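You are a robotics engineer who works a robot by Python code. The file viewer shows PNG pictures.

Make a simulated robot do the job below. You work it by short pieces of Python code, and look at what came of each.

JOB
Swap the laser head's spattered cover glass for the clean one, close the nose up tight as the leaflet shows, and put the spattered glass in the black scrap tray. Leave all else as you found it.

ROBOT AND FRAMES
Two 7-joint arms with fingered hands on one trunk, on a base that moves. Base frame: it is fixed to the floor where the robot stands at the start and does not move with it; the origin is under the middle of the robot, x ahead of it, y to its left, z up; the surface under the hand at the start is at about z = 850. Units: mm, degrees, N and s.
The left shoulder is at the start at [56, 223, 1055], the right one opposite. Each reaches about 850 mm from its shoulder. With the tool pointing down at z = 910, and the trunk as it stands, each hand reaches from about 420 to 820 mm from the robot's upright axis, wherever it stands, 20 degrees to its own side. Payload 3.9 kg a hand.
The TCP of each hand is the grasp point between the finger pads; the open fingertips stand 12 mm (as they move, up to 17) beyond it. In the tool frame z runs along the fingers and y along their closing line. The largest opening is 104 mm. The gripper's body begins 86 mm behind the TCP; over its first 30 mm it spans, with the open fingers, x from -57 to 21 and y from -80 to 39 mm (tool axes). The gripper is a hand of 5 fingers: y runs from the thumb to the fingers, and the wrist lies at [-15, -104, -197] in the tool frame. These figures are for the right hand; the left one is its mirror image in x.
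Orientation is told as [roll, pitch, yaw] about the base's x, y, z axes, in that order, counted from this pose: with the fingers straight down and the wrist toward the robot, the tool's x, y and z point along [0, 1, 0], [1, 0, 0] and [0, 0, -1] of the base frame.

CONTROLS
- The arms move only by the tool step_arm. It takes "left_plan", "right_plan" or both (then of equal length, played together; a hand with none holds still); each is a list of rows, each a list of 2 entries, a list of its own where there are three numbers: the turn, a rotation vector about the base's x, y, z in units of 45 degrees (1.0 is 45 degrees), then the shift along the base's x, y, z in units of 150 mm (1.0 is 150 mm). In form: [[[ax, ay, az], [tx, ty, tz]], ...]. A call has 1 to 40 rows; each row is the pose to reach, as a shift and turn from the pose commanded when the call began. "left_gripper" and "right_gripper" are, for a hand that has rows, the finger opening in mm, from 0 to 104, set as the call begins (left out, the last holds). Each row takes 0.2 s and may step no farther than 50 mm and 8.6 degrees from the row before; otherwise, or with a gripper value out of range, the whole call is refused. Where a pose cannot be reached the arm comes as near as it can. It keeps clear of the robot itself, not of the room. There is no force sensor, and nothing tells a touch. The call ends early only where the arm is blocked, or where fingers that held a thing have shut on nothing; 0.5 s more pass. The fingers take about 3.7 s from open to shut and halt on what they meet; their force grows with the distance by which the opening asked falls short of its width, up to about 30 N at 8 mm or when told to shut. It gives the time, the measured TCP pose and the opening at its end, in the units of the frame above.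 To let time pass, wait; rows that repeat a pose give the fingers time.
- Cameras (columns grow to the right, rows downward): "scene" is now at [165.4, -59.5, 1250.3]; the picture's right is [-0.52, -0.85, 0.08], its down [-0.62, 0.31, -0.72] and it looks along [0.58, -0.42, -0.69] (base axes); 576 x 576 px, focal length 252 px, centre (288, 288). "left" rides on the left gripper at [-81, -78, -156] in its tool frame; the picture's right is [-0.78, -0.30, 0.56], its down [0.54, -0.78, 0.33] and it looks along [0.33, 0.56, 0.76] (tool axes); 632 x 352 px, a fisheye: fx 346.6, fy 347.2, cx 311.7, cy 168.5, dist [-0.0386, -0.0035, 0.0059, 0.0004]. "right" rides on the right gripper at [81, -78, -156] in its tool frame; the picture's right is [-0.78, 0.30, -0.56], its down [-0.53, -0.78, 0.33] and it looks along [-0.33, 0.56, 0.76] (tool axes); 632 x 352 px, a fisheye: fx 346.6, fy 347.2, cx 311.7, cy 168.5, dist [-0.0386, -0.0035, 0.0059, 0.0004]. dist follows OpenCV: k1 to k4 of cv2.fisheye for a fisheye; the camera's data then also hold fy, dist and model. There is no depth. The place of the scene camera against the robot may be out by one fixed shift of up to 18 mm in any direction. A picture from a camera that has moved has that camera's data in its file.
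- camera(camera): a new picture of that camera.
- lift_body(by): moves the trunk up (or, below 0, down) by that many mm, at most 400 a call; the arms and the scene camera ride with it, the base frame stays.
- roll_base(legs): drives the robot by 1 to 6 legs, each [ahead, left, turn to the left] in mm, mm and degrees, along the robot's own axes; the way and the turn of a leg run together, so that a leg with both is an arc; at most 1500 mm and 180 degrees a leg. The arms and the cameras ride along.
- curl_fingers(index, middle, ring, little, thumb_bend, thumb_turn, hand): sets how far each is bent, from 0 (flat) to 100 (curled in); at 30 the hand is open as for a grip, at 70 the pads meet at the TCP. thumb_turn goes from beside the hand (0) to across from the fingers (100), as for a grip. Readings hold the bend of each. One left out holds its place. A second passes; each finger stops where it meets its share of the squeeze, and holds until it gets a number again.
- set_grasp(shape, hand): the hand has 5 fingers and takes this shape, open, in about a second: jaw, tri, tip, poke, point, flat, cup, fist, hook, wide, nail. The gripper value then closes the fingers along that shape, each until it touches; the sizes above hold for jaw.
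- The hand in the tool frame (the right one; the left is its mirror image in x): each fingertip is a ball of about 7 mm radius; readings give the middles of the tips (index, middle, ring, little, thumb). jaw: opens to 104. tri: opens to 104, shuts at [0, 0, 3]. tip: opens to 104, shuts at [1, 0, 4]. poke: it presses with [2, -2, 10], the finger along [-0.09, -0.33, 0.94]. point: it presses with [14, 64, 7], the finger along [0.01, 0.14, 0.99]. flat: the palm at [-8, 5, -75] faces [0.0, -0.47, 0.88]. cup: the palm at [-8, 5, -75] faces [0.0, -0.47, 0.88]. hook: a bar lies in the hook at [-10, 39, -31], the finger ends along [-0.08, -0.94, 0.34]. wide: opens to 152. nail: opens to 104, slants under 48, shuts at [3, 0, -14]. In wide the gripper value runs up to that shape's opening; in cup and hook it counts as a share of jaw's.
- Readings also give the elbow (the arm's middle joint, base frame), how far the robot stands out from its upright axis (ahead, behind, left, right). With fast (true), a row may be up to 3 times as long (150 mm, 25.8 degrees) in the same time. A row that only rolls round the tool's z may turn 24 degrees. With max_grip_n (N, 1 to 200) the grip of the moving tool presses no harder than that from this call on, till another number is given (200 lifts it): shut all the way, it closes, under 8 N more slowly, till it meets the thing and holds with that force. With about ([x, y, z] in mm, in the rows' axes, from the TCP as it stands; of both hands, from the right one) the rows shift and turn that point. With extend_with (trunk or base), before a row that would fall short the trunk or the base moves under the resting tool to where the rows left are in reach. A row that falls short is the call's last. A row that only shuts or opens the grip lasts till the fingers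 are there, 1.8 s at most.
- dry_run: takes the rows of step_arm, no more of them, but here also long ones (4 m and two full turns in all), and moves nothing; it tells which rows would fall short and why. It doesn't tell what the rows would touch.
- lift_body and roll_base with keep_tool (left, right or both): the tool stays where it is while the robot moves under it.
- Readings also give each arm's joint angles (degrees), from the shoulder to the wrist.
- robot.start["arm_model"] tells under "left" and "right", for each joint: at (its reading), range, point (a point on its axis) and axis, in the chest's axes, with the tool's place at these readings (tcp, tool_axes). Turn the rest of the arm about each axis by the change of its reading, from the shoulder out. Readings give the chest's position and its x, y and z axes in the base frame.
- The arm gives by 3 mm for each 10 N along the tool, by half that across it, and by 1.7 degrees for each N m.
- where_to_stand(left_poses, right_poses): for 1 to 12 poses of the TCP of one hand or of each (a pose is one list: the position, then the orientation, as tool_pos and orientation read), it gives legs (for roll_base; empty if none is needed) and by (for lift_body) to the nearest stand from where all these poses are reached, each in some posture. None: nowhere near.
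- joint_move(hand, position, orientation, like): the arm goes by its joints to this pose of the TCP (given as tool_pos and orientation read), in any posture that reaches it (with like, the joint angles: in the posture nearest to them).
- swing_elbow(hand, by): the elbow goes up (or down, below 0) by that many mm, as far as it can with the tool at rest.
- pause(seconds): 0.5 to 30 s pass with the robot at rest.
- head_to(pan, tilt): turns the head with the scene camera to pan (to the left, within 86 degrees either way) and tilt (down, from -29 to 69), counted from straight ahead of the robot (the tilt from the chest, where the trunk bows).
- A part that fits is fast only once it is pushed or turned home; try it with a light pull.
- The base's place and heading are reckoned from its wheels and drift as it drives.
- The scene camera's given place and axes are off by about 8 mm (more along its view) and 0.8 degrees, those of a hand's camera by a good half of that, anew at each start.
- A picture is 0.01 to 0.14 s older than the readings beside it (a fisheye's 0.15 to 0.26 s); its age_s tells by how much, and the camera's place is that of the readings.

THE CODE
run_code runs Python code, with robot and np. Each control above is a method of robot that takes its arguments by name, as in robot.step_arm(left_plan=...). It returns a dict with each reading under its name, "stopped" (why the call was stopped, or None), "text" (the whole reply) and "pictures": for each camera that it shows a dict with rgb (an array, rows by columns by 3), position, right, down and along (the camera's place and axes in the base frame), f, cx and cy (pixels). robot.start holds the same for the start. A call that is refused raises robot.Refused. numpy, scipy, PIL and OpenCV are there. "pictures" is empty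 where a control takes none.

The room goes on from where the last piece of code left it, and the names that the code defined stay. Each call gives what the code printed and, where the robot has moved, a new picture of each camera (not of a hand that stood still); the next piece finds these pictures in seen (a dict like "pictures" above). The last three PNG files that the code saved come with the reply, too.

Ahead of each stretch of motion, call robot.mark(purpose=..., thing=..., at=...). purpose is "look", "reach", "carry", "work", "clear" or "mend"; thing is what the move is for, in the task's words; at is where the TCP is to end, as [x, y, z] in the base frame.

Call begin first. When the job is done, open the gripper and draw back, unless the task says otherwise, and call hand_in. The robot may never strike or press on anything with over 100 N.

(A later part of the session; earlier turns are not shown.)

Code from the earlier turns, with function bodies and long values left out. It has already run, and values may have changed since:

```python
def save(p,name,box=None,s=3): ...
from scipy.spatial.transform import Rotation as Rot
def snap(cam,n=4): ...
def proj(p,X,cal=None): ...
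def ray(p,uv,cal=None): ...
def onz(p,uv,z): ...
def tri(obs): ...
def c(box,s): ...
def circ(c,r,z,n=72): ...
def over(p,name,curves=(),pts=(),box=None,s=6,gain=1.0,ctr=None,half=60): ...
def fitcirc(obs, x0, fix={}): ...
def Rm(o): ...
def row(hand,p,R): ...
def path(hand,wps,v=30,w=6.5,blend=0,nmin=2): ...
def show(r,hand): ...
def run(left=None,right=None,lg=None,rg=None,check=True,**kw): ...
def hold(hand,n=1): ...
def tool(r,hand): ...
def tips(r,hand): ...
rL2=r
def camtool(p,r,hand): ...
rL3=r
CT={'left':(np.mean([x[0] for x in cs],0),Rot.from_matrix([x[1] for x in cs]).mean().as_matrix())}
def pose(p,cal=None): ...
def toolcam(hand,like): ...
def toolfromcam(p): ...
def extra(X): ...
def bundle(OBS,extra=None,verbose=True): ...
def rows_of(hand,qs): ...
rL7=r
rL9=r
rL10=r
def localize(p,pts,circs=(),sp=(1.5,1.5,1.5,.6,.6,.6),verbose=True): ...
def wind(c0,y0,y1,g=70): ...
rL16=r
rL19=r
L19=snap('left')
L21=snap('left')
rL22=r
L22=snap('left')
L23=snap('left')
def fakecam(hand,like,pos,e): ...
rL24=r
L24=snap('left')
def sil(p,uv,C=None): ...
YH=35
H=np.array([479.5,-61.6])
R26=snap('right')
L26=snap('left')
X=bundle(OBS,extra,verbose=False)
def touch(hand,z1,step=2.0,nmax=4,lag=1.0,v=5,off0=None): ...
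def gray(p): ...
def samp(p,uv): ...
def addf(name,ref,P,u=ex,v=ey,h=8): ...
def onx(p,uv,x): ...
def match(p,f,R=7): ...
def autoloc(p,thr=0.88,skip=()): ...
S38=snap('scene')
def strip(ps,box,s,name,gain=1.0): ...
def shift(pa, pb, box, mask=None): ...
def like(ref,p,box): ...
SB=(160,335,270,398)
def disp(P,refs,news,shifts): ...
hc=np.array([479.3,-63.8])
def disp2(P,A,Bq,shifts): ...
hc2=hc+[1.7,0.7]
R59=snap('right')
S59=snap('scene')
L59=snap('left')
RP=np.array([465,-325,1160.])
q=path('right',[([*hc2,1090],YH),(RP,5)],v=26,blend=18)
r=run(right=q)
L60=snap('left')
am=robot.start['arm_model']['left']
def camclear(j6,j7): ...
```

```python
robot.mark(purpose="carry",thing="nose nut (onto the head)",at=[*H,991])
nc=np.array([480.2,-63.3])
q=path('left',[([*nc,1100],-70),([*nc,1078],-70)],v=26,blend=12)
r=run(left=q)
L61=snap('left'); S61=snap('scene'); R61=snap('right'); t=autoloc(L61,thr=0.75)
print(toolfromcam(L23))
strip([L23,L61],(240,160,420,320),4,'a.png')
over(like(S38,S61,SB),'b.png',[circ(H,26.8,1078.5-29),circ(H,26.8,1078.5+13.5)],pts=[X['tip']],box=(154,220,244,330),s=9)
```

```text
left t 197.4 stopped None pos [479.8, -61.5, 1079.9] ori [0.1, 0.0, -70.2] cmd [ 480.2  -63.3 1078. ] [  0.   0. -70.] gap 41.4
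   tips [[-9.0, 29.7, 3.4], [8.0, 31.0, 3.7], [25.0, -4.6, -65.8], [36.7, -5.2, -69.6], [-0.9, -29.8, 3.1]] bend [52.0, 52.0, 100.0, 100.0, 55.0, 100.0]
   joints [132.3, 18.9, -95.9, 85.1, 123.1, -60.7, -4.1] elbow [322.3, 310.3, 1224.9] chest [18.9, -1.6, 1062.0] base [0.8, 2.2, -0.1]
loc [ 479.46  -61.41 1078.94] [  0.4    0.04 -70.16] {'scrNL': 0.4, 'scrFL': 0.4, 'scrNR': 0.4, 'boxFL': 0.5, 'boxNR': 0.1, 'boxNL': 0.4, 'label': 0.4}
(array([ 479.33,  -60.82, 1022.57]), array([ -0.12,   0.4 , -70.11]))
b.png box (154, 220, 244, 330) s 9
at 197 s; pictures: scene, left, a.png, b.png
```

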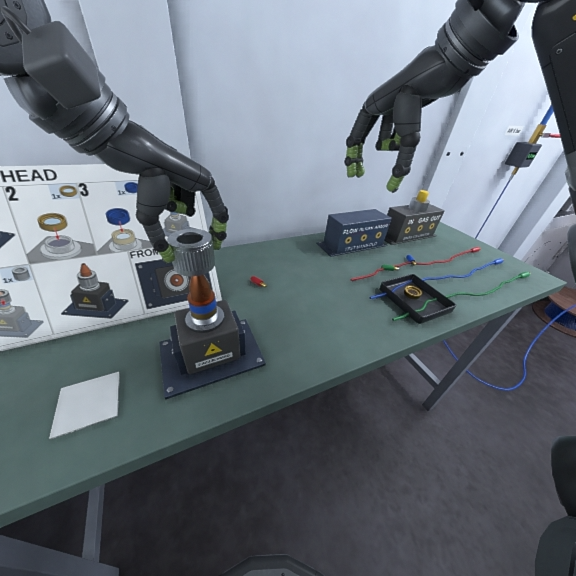

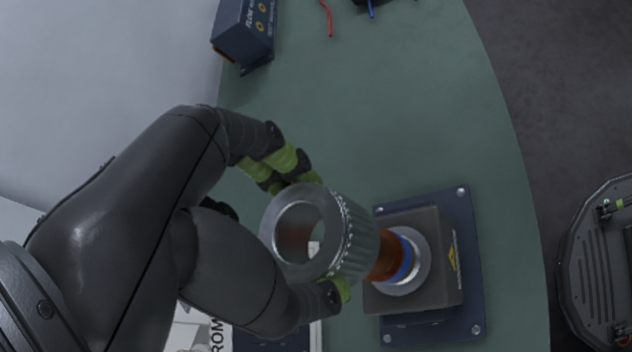

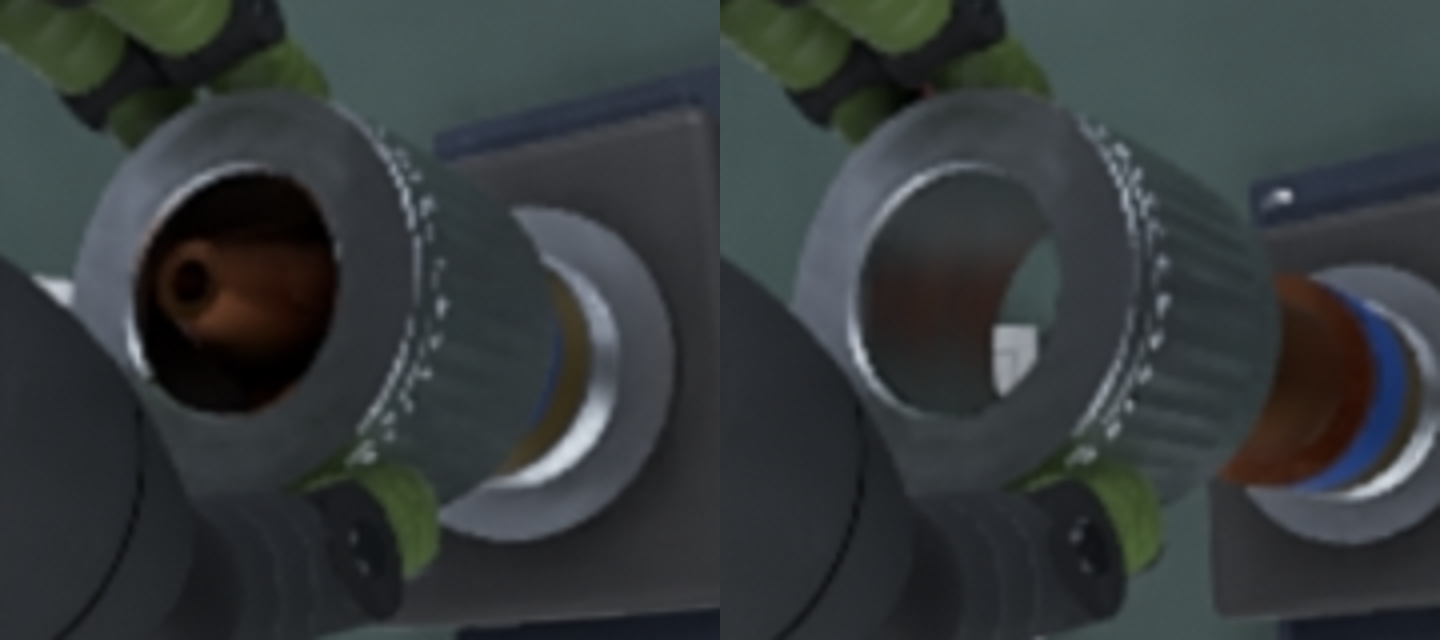

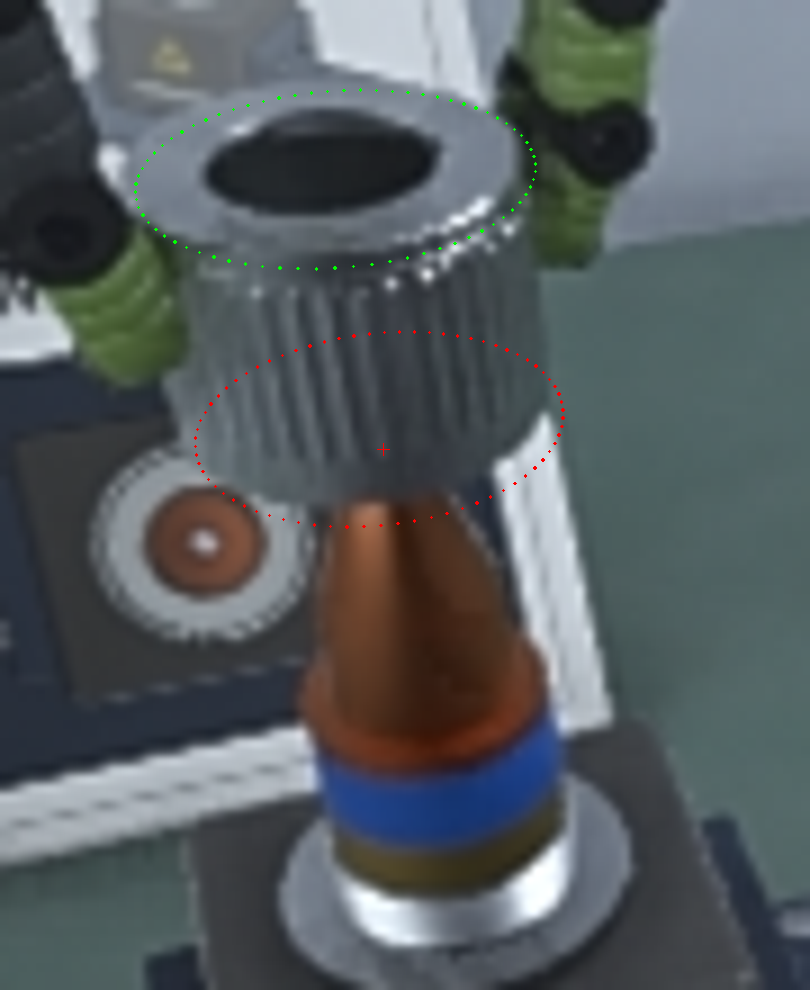

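```python
nc=np.array([480.4,-64.1])
r=run(left=path('left',[([*nc,1029],-70)],v=10))
L62=snap('left'); S62=snap('scene'); R62=snap('right'); t=autoloc(L62,thr=0.75); autoloc(R62,thr=0.75)
z=t[0][2]
over(L62,'a.png',[circ(H,16.4,z+14),circ(H,26.7,z+14),circ(H,26.7,z-28.5)],pts=[X['tip']],box=(240,160,420,320),s=7)
over(like(S38,S62,SB),'b.png',[circ(H,26.8,z-28.5),circ(H,26.8,z+14)],pts=[X['tip']],box=(154,240,244,340),s=9)
over(R62,'c.png',[circ(H,26.8,z-28.5),circ(H,26.8,z+14)],pts=[X['tip']],box=(0,30,100,140),s=9)
```

```text
left t 199.3 stopped None pos [480.7, -61.8, 1030.2] ori [0.1, 0.0, -70.2] cmd [ 480.4  -64.1 1029. ] [  0.   0. -70.] gap 41.4
   tips [[-9.0, 29.7, 3.4], [8.0, 31.0, 3.7], [25.0, -4.6, -65.8], [36.7, -5.2, -69.6], [-0.9, -29.8, 3.1]] bend [52.0, 52.0, 100.0, 100.0, 55.0, 100.0]
   joints [129.0, 20.2, -99.2, 90.7, 118.9, -54.5, -2.0] elbow [328.0, 318.2, 1211.6] chest [17.5, -0.6, 1062.4] base [0.8, 2.2, -0.1]
loc [ 479.43  -61.72 1030.58] [  0.41   0.04 -70.47] {'scrNL': 0.1, 'scrNR': 0.4, 'boxNR': 0.7, 'boxNL': 0.3, 'label': 0.5}
loc [ 465.13 -323.44 1167.57] [-0.69  0.24  5.76] {'scrNR': 2.0, 'lfNR': 0.3, 'boxNR': 1.8}
a.png box (240, 160, 420, 320) s 7
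b.png box (154, 240, 244, 340) s 9
c.png box (0, 30, 100, 140) s 9
at 199 s; pictures: scene, left, a.png, b.png, c.png
```

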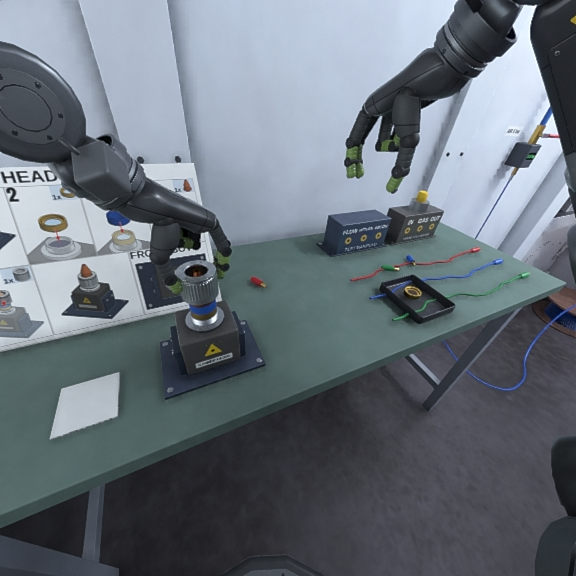

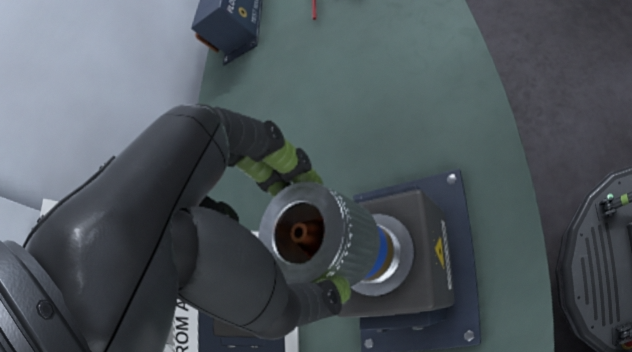

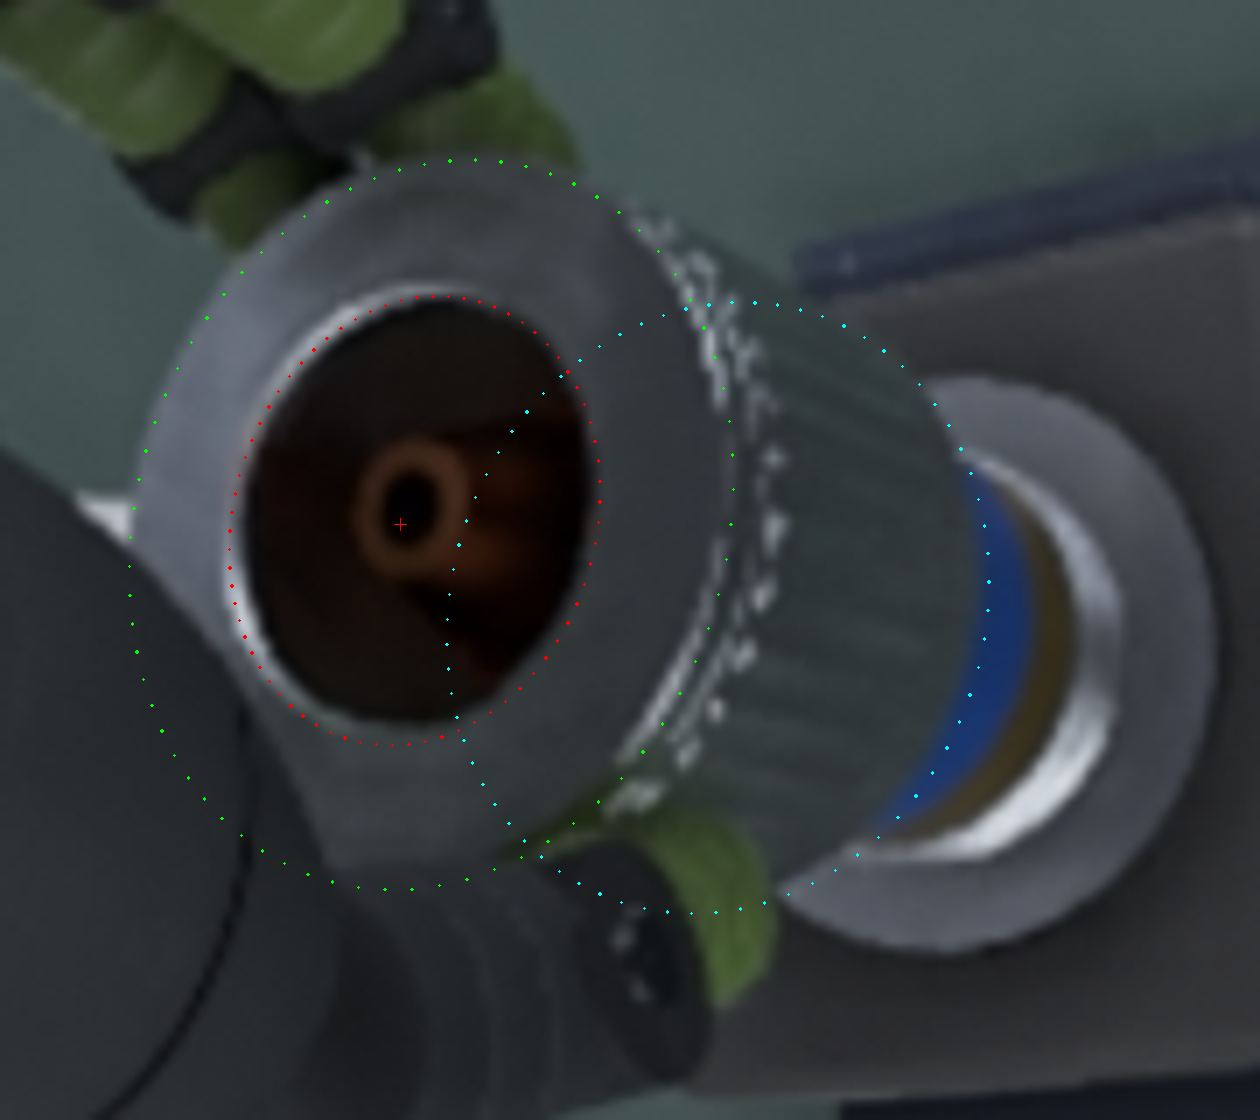

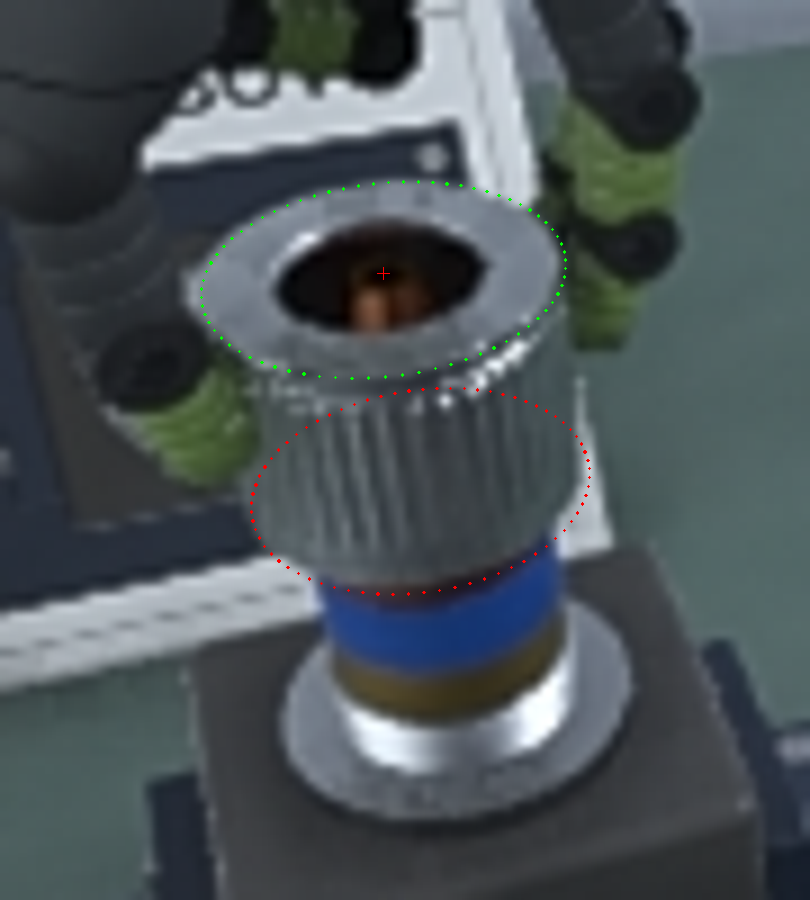

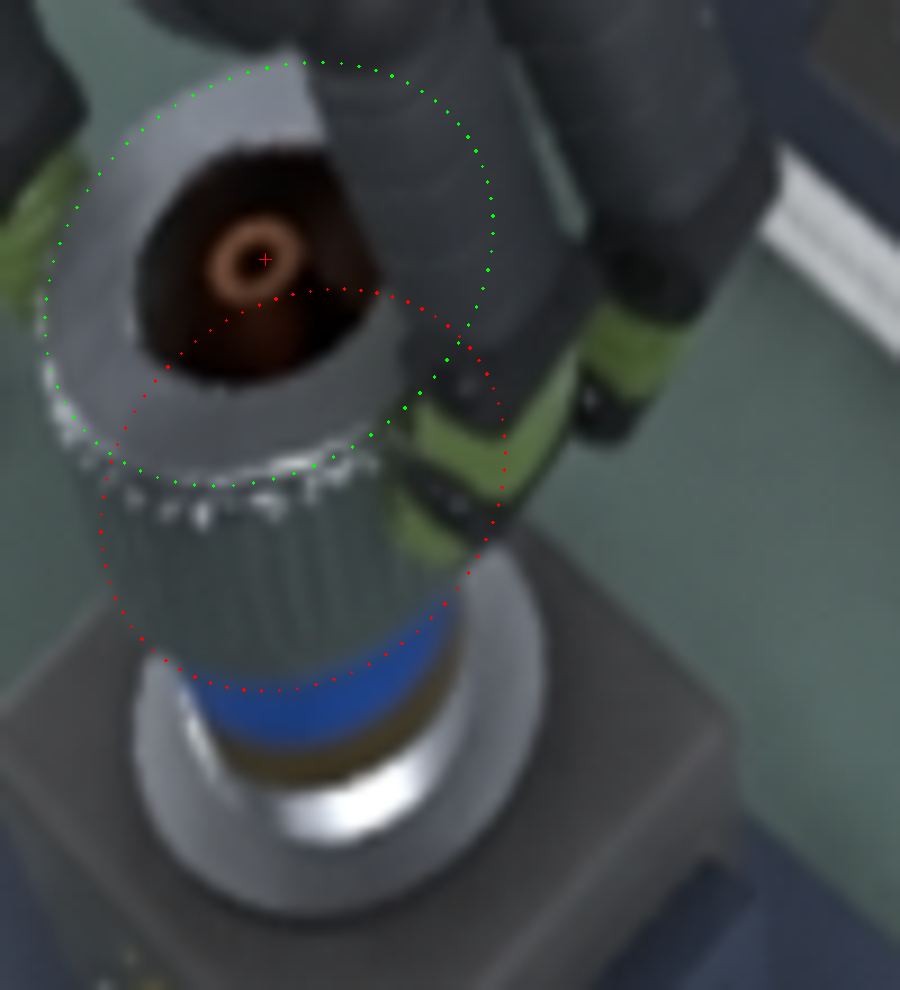

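```python
r=run(left=path('left',[([*nc,988.6],-70)],v=4.5))
rL63=r; L63=snap('left'); S63=snap('scene'); R63=snap('right'); t=autoloc(L63,thr=0.75)
strip([L21,L63],(220,170,410,310),4,'a.png',1.4); strip([L19,L22],(220,170,410,310),4,'c.png',1.4)
over(like(S38,S63,SB),'b.png',[circ(H,26.8,962.5),circ(H,26.8,1005.3)],pts=[X['tip']],box=(154,240,244,340),s=9)
```

```text
left t 201.9 stopped None pos [478.7, -61.6, 991.0] ori [0.2, 0.0, -69.9] cmd [480.4 -64.1 988.6] [  0.   0. -70.] gap 41.3
   tips [[-9.0, 29.7, 3.4], [8.0, 31.0, 3.7], [25.0, -4.6, -65.8], [36.7, -5.2, -69.6], [0.0, -29.5, 3.7]] bend [52.0, 52.0, 100.0, 100.0, 55.0, 100.0]
   joints [127.0, 20.7, -102.3, 94.2, 115.6, -49.5, 0.0] elbow [335.3, 322.4, 1198.5] chest [17.1, -1.9, 1060.9] base [0.8, 2.2, -0.1]
loc [478.91 -61.49 991.28] [  0.15   0.02 -70.4 ] {'scrNR': 0.4, 'boxNR': 0.5, 'boxNL': 0.4, 'label': 0.6}
b.png box (154, 240, 244, 340) s 9
at 202 s; pictures: scene, left, a.png, c.png, b.png
```

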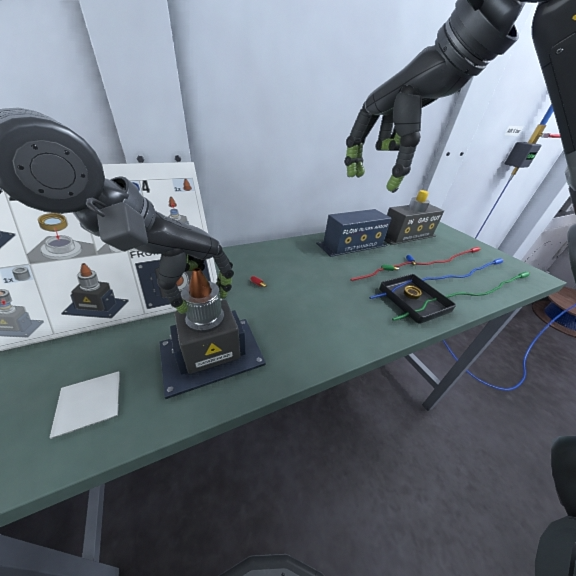

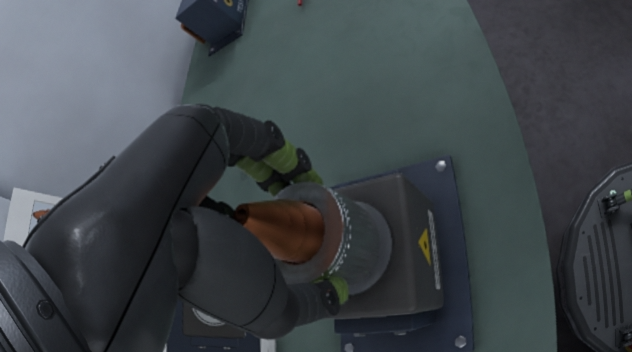

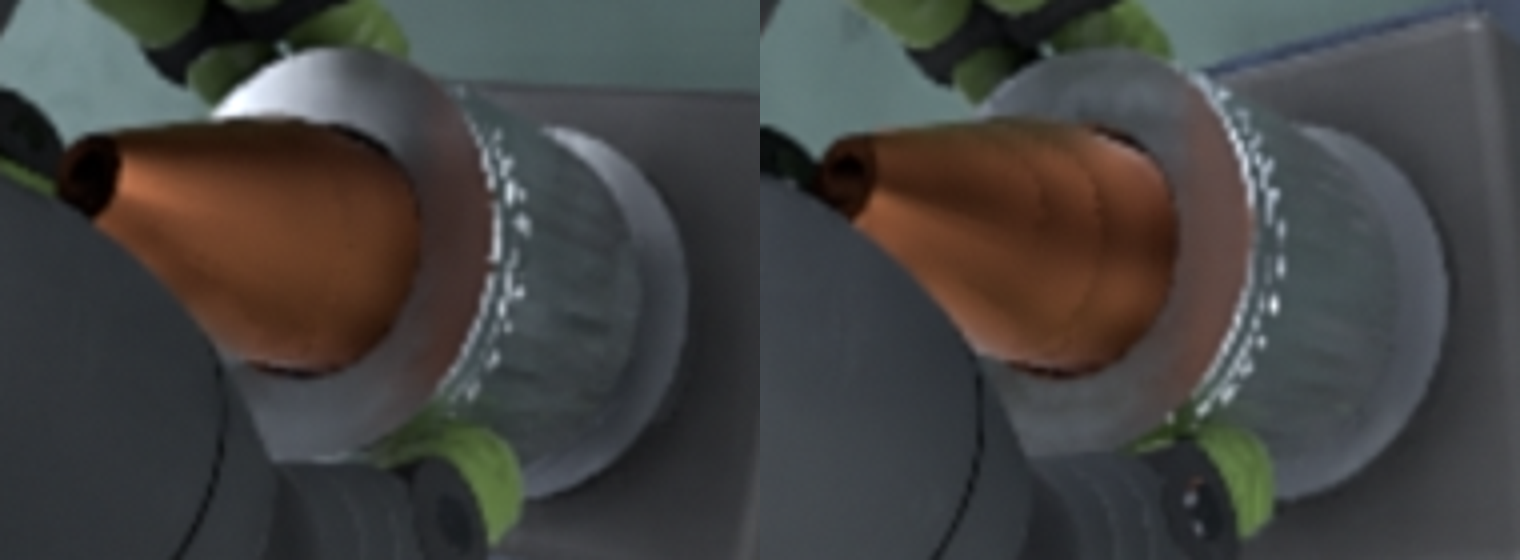

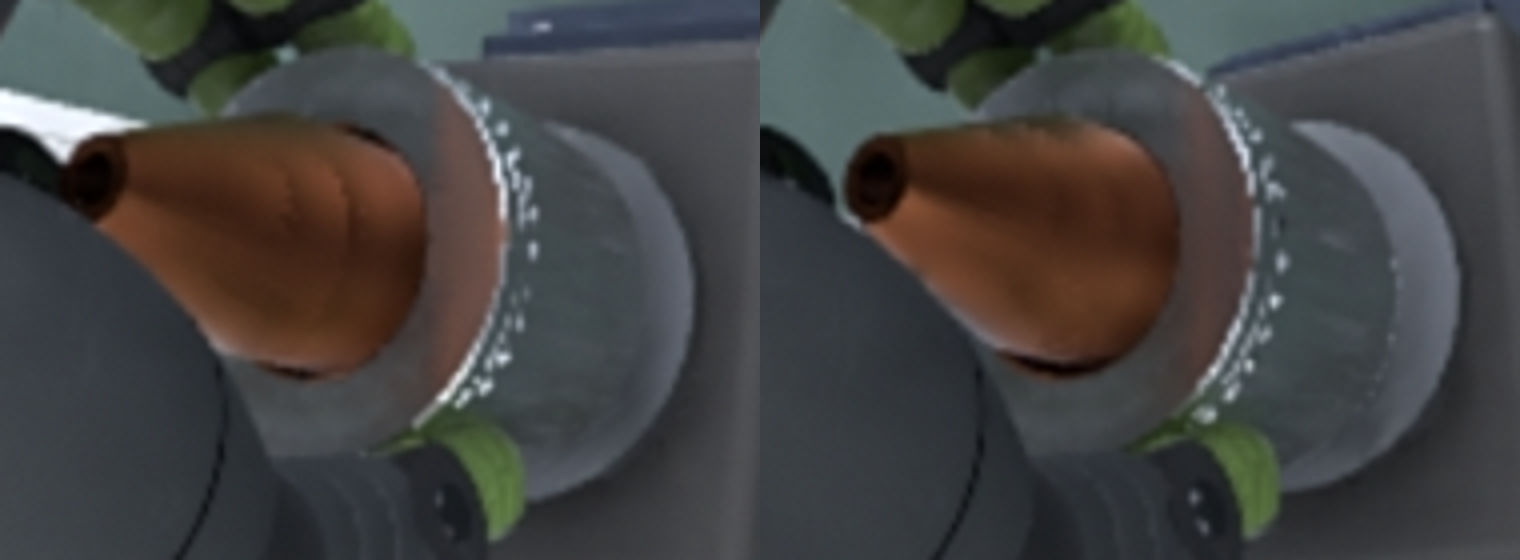

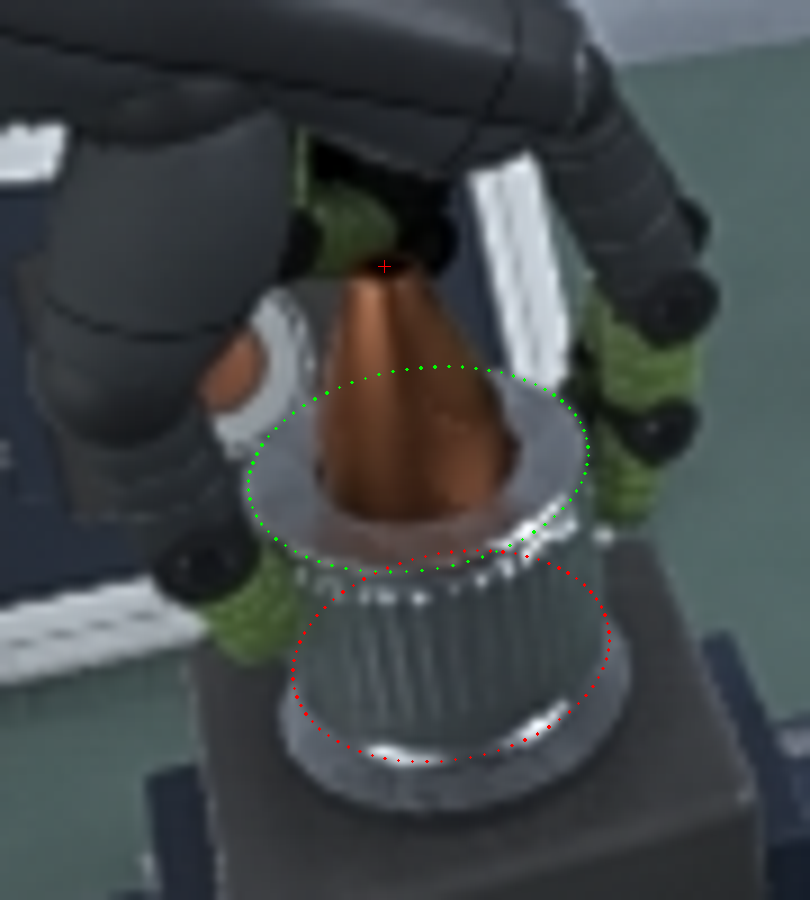

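```python
robot.mark(purpose="work",thing="nose nut (screw tight)",at=[*H,986.5])
r=run(left=path('left',[([480.4,-64.1,987.0],-120)],w=6))
L64=snap('left'); j=r['left_joint angles']; print('cam clearance',camclear(j[5],j[6]))
r=wind([480.0,-62.6,990.5],-120,70)
rL65=r; L65=snap('left'); S65=snap('scene')
strip([L64,L65],(220,170,410,310),4,'a.png',1.4)
```

```text
left t 204.4 stopped None pos [479.7, -61.9, 990.5] ori [-0.1, -0.2, -120.1] cmd [480.4 -64.1 987. ] [   0.    0. -120.] gap 41.8
   tips [[-8.9, 30.9, 3.7], [8.0, 31.0, 3.7], [25.0, -4.6, -65.8], [36.7, -5.2, -69.6], [-1.2, -29.9, 2.4]] bend [52.0, 52.0, 100.0, 100.0, 55.0, 100.0]
   joints [111.8, 11.0, -85.8, 68.3, 131.6, -82.1, -60.7] elbow [370.6, 266.8, 1127.5] chest [17.5, -2.1, 1061.3] base [0.8, 2.2, -0.1]
cam clearance 75.04869037135312
left t 208.9 stopped None pos [479.5, -60.6, 991.3] ori [-0.1, 0.2, 69.9] cmd [480.  -62.6 990.5] [ 0.  0. 70.] gap 71.5
   tips [[-9.1, 41.8, 4.0], [8.3, 42.5, 3.9], [24.8, -6.7, -54.9], [35.9, -8.0, -61.8], [-0.1, -43.4, 2.6]] bend [43.0, 43.0, 95.0, 96.0, 42.0, 99.0]
   joints [128.1, -11.6, -102.0, 68.3, 100.7, -115.0, 141.3] elbow [334.6, 139.2, 1205.2] chest [17.5, -2.3, 1063.2] base [0.8, 2.2, -0.1]
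at 209 s; pictures: scene, left, a.png
```

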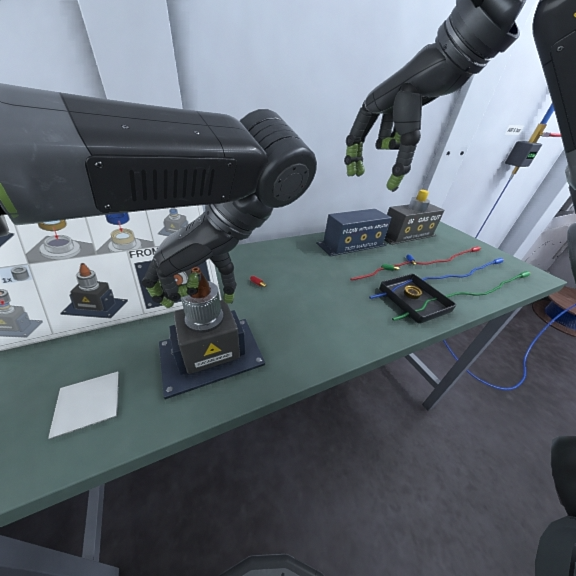

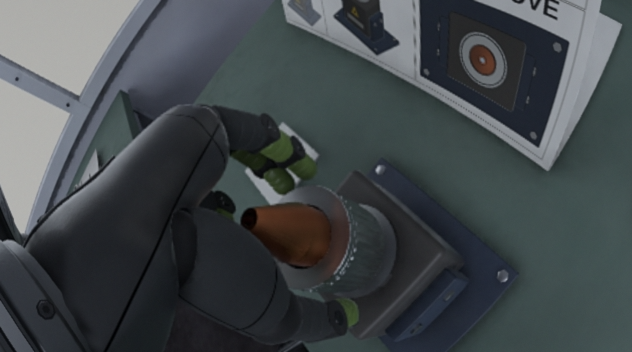

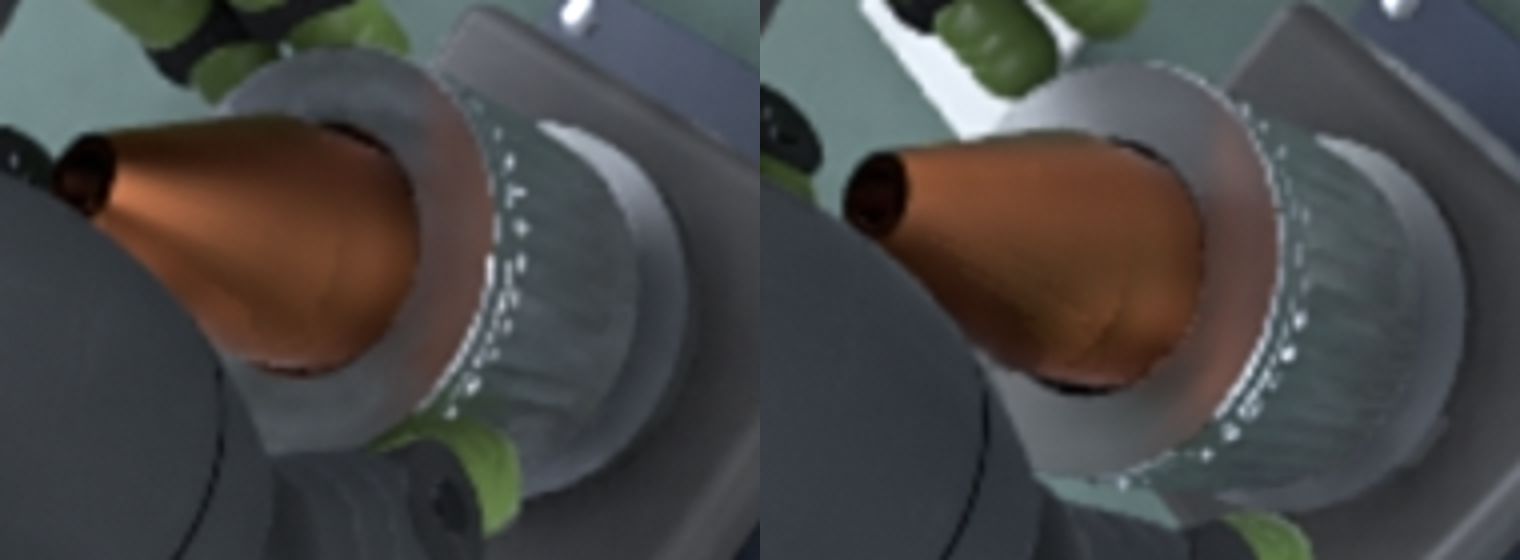

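```python
r=run(left=[np.r_[480.2,-64.6,989.3,0,0,70]]*4,lg=35)
L66=snap('left')
r=run(left=path('left',[([480.3,-64.2,987.8],20),([480.4,-64.1,986.5],-120)],w=8))
rL67=r; L67=snap('left'); S67=snap('scene'); j=r['left_joint angles']; print('cam clearance',camclear(j[5],j[6]))
strip([L66,L67],(220,170,410,310),4,'a.png',1.4)
over(like(S38,S67,SB),'b.png',[circ(H,26.8,962.5),circ(H,26.8,1005.3)],pts=[X['tip']],box=(154,240,244,340),s=9)
```

```text
left t 210.2 stopped None pos [480.2, -62.6, 990.7] ori [-0.1, 0.1, 69.9] cmd [480.2 -64.6 989.3] [ 0.  0. 70.] gap 39.9
   tips [[-8.9, 28.4, 3.9], [10.1, 29.2, 3.5], [25.4, -7.3, -59.1], [35.4, -7.7, -65.9], [-0.1, -30.7, 3.3]] bend [53.0, 53.0, 98.0, 99.0, 55.0, 100.0]
   joints [127.9, -12.0, -102.1, 67.9, 100.6, -114.9, 141.3] elbow [338.5, 134.2, 1200.4] chest [17.6, -2.3, 1063.2] base [0.8, 2.2, -0.1]
left t 215.9 stopped None pos [479.1, -63.8, 988.5] ori [0.2, -0.4, -120.2] cmd [480.4 -64.1 986.5] [   0.    0. -120.] gap 40.9
   tips [[-8.9, 28.4, 3.9], [10.1, 29.2, 3.5], [24.3, -4.5, -65.6], [37.0, -6.9, -69.9], [0.5, -31.2, 3.2]] bend [53.0, 53.0, 100.0, 100.0, 55.0, 100.0]
   joints [104.3, 9.8, -72.9, 68.7, 120.0, -88.2, -56.1] elbow [380.4, 260.8, 1093.6] chest [18.7, -2.3, 1063.0] base [0.8, 2.2, -0.1]
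cam clearance 71.8889258259316
b.png box (154, 240, 244, 340) s 9
at 216 s; pictures: scene, left, a.png, b.png
```

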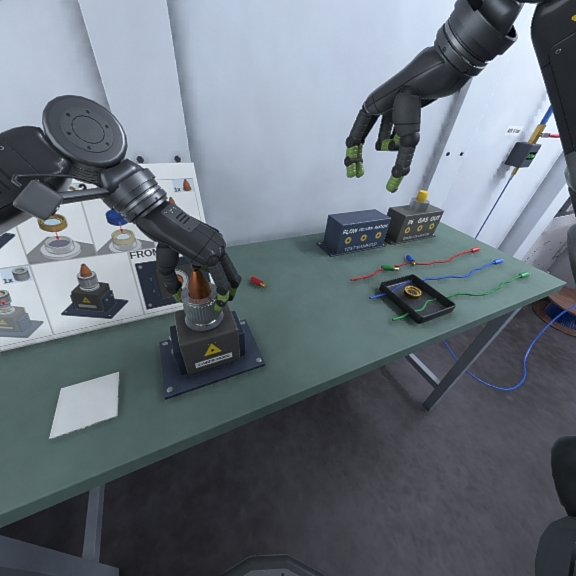

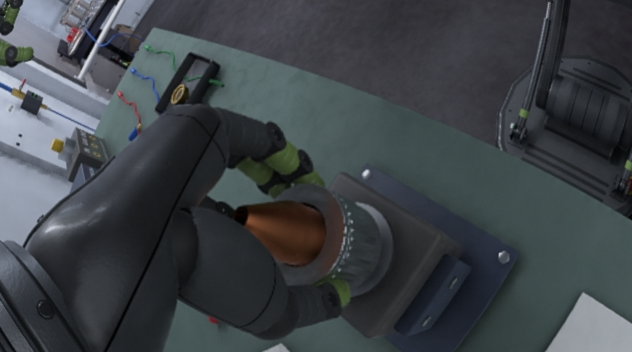

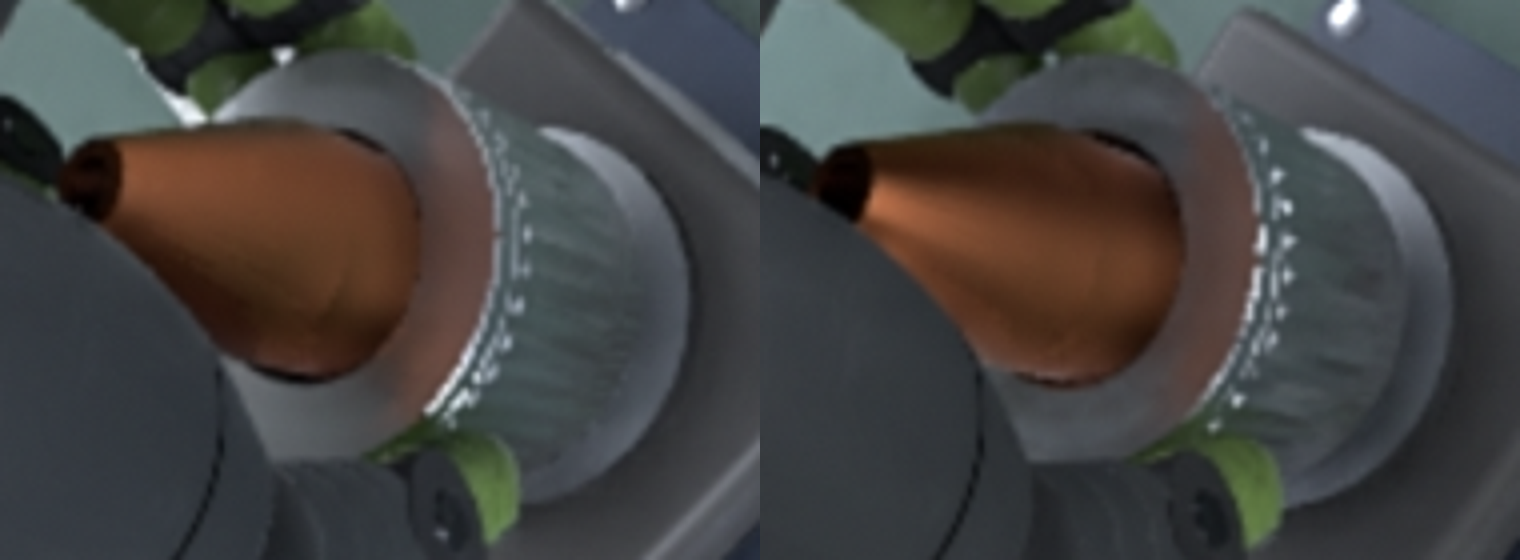

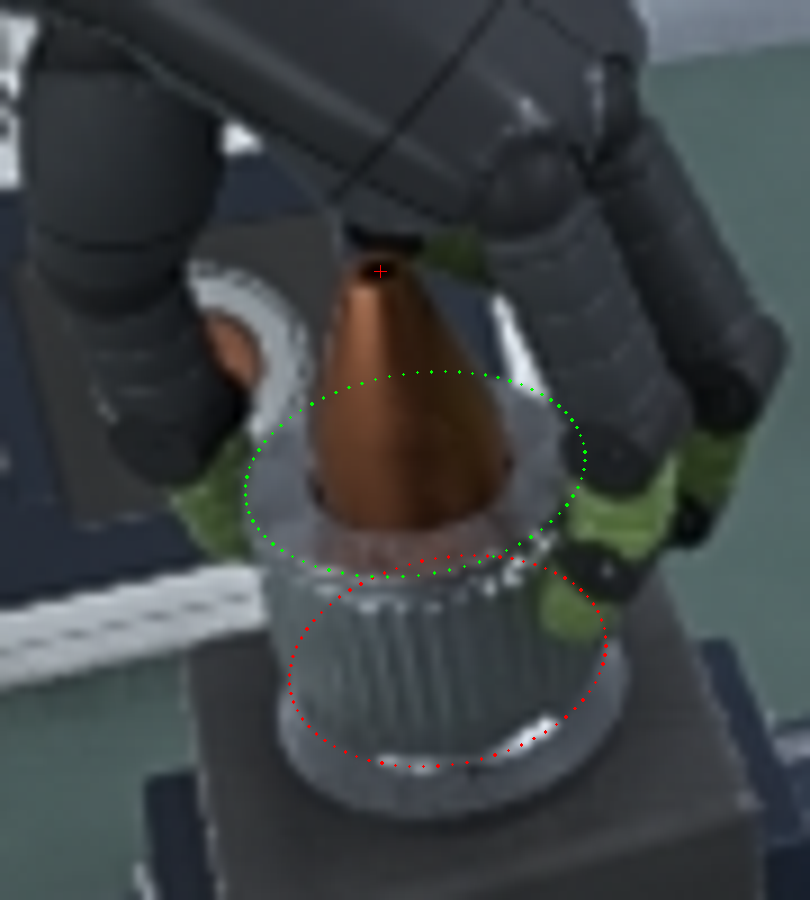

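```python
robot.mark(purpose="work",thing="nose nut (screw tight)",at=[*H,985.7])
zg=988.5
r=wind([480.2,-64.3,zg],-120,70)
r=run(left=[np.r_[480.2,-64.6,zg,0,0,70]]*4,lg=35)
r=run(left=path('left',[([480.3,-64.2,zg-1.5],20),([480.4,-64.1,zg-2.8],-120)],w=8))
print(r['text'])
```

```text
left t 220.5 stopped None pos [479.5, -63.3, 988.7] ori [0.1, -0.1, 69.9] cmd [480.2 -64.3 988.5] [ 0.  0. 70.] gap 70.8
   tips [[-8.7, 42.0, 4.1], [9.0, 41.4, 4.3], [24.8, -7.2, -55.1], [36.3, -8.5, -61.5], [0.1, -43.1, 3.5]] bend [43.0, 43.0, 95.0, 96.0, 43.0, 99.0]
   joints [127.2, -12.0, -101.6, 67.7, 99.9, -115.5, 141.3] elbow [338.1, 133.6, 1201.8] chest [19.1, -2.7, 1062.7] base [0.8, 2.2, -0.1]
left t 222.5 stopped None pos [480.6, -62.2, 989.7] ori [-0.2, 0.0, 69.9] cmd [480.2 -64.6 988.5] [ 0.  0. 70.] gap 40.9
   tips [[-8.7, 30.5, 4.5], [8.7, 29.6, 4.2], [24.7, -5.3, -63.4], [36.2, -6.0, -70.7], [0.0, -31.5, 3.0]] bend [52.0, 53.0, 100.0, 100.0, 55.0, 100.0]
   joints [127.2, -12.0, -101.5, 67.9, 99.8, -115.4, 141.5] elbow [338.1, 133.6, 1201.8] chest [18.6, -2.6, 1062.8] base [0.8, 2.2, -0.1]
left t 228.2 stopped None pos [480.5, -63.5, 989.3] ori [-0.1, -0.3, -120.5] cmd [480.4 -64.1 985.7] [   0.    0. -120.] gap 41.1
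   tips [[-9.1, 28.8, 3.9], [9.0, 28.4, 3.8], [24.8, -4.3, -66.0], [36.5, -4.9, -70.4], [-0.3, -32.1, 2.9]] bend [53.0, 53.0, 100.0, 100.0, 55.0, 100.0]
   joints [104.6, 9.6, -73.3, 68.3, 120.6, -88.3, -56.4] elbow [379.8, 260.8, 1092.9] chest [18.5, -1.2, 1061.6] base [0.8, 2.2, -0.1]
t: 228.2
left_tool_pos: [480.5, -63.5, 989.3]
left_orientation: [-0.1, -0.3, -120.5]
left_finger_gap: 41.1
left_shape: tri
left_bend: [53.0, 53.0, 100.0, 100.0, 55.0, 100.0]
left_fingertips: [[-9.1, 28.8, 3.9], [9.0, 28.4, 3.8], [24.8, -4.3, -66.0], [36.5, -4.9, -70.4], [-0.3, -32.1, 2.9]]
left_joint angles: [104.6, 9.6, -73.3, 68.3, 120.6, -88.3, -56.4]
left_elbow: [379.8, 260.8, 1092.9]
right_tool_pos: [463.9, -324.2, 1160.1]
right_orientation: [0.0, 0.1, 5.1]
right_finger_gap: 58.5
right_shape: tri
right_bend: [48.0, 48.0, 95.0, 96.0, 47.0, 100.0]
right_fingertips: [[9.0, 35.9, 4.1], [-8.7, 35.5, 4.1], [-24.9, -7.1, -55.2], [-35.9, -8.1, -62.2], [0.6, -36.9, 2.1]]
right_joint angles: [122.9, 59.6, -61.0, 97.3, -92.0, 106.5, -148.3]
right_elbow: [216.7, -496.3, 1136.2]
left joints allow a turn about the tool's z of: [40.0, -200.0]
trunk travel left (down, up): [-180.0, 211.0]
robot x, y, heading: [0.8, 2.2, -0.1]
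stands out: [606.0, 422.0, 332.0, 574.0]
chest position: [18.5, -1.2, 1061.6]
chest axes: [[0.9868, 0.0004, -0.1617], [0.0, 1.0, 0.002], [0.1617, -0.002, 0.9868]]
head pan, tilt: [-24.9, 30.1]
at 228 s; pictures: scene
```

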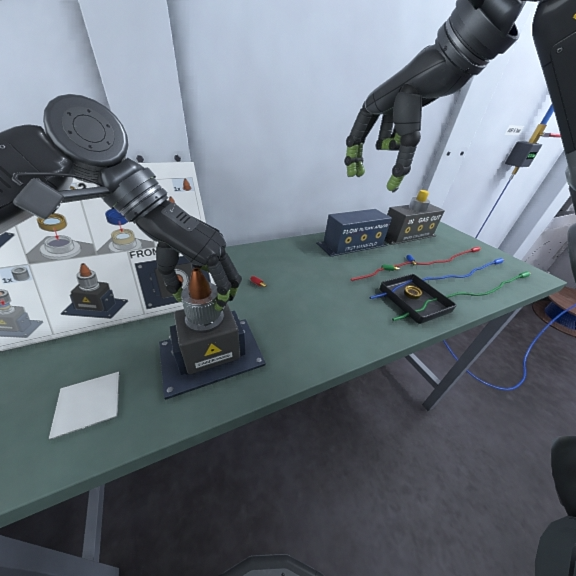

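```python
La=snap('left')
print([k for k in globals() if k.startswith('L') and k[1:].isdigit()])
import inspect
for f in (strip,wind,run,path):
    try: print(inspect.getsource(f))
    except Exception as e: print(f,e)
save(La,'a.png',(0,0,632,352),2)
```

```text
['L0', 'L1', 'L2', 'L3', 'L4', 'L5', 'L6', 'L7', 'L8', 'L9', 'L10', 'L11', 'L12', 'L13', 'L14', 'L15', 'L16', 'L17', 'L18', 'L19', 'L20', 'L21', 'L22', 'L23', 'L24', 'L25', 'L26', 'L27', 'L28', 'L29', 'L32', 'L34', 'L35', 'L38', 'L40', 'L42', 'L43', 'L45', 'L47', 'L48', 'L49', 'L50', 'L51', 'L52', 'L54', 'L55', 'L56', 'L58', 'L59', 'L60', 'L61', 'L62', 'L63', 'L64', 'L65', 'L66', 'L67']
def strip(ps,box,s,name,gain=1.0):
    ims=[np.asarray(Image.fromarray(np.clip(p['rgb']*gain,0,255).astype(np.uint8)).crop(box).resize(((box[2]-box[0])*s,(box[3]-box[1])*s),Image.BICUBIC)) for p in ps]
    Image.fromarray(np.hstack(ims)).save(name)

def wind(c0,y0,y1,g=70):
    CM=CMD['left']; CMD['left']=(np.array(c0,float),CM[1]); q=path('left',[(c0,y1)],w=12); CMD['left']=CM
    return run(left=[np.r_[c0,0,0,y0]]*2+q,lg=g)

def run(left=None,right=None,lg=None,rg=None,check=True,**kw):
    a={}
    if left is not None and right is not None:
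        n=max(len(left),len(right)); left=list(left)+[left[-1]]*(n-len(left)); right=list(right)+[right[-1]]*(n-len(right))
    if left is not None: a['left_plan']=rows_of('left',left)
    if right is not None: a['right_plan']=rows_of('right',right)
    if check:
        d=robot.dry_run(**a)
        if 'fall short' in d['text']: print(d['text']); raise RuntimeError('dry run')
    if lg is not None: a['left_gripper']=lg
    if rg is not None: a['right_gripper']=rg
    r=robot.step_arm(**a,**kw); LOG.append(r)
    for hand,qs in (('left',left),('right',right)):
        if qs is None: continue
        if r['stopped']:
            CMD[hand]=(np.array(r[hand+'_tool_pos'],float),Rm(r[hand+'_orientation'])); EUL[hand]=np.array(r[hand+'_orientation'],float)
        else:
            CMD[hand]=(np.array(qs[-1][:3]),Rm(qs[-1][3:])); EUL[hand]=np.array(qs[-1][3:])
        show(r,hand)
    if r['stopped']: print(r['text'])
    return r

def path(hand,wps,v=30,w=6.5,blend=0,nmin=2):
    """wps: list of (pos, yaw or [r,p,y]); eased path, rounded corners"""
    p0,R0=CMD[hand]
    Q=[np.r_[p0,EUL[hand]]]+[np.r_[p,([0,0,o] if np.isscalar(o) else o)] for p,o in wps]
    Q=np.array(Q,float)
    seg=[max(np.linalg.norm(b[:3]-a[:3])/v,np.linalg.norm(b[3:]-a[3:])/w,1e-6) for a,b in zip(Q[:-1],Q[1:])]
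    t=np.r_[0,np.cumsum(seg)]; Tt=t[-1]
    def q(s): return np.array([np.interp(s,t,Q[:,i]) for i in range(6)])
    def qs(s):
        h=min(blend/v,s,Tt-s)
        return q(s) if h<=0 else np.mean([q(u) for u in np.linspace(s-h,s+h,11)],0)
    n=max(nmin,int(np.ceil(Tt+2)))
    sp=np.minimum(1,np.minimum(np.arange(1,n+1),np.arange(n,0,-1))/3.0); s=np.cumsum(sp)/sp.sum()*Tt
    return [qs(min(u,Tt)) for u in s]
at 228 s; pictures: a.png
```

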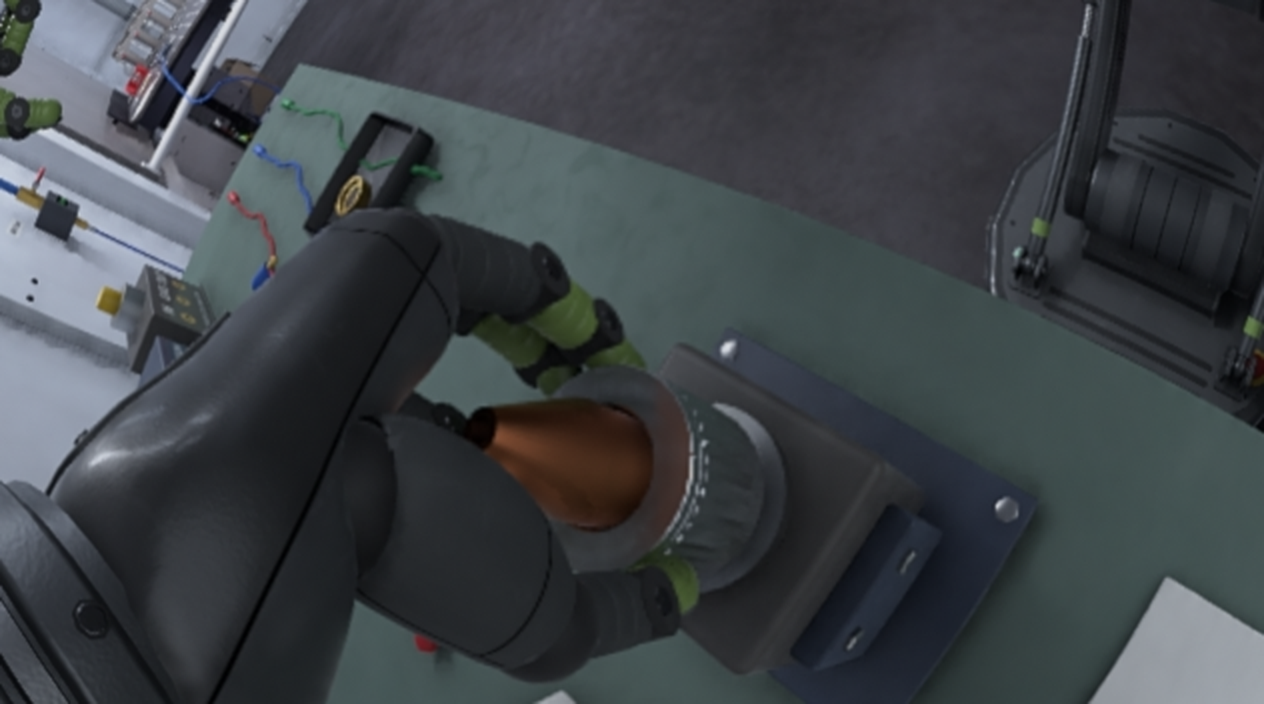

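```python
L68=La
robot.mark(purpose="work",thing="nose nut (screw tight)",at=[*H,984.9])
zg=987.7
r=wind([480.2,-64.3,zg],-120,70)
r=run(left=[np.r_[480.2,-64.6,zg,0,0,70]]*4,lg=35)
r=run(left=path('left',[([480.3,-64.2,zg-1.5],20),([480.4,-64.1,zg-2.6],-120)],w=8))
L69=snap('left')
strip([L67,L68,L69],(220,170,410,310),3,'a.png',1.5)
```

```text
left t 232.6 stopped None pos [479.8, -63.0, 988.9] ori [0.2, -0.1, 70.4] cmd [480.2 -64.3 987.7] [ 0.  0. 70.] gap 70.7
   tips [[-9.1, 41.8, 3.9], [8.6, 42.0, 3.2], [24.2, -8.7, -54.7], [36.7, -9.3, -61.5], [-0.1, -43.1, 3.0]] bend [43.0, 43.0, 95.0, 96.0, 43.0, 99.0]
   joints [127.0, -12.1, -101.6, 67.5, 99.9, -115.5, 141.5] elbow [337.3, 134.6, 1200.8] chest [18.3, -3.5, 1062.2] base [0.8, 2.2, -0.1]
left t 234.8 stopped None pos [480.2, -63.0, 989.1] ori [0.2, 0.0, 70.3] cmd [480.2 -64.6 987.7] [ 0.  0. 70.] gap 42.8
   tips [[-9.7, 29.1, 4.5], [9.4, 30.4, 3.8], [25.4, -5.9, -65.6], [37.0, -5.8, -69.9], [-0.5, -32.5, 3.4]] bend [53.0, 52.0, 100.0, 100.0, 55.0, 100.0]
   joints [127.0, -12.0, -101.5, 67.7, 99.8, -115.5, 141.6] elbow [335.1, 136.3, 1199.9] chest [18.3, -3.2, 1062.2] base [0.8, 2.2, -0.1]
left t 240.4 stopped None pos [481.3, -63.4, 986.7] ori [0.0, -0.3, -120.2] cmd [480.4 -64.1 985.1] [   0.    0. -120.] gap 41.1
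   tips [[-9.7, 29.1, 4.5], [9.4, 30.4, 3.8], [24.4, -3.8, -66.9], [37.0, -5.8, -69.9], [0.1, -31.4, 3.0]] bend [53.0, 53.0, 100.0, 100.0, 55.0, 100.0]
   joints [104.6, 9.9, -73.6, 68.7, 120.7, -88.0, -56.2] elbow [380.3, 259.4, 1090.2] chest [18.4, -2.6, 1060.7] base [0.8, 2.2, -0.1]
at 240 s; pictures: scene, a.png
```

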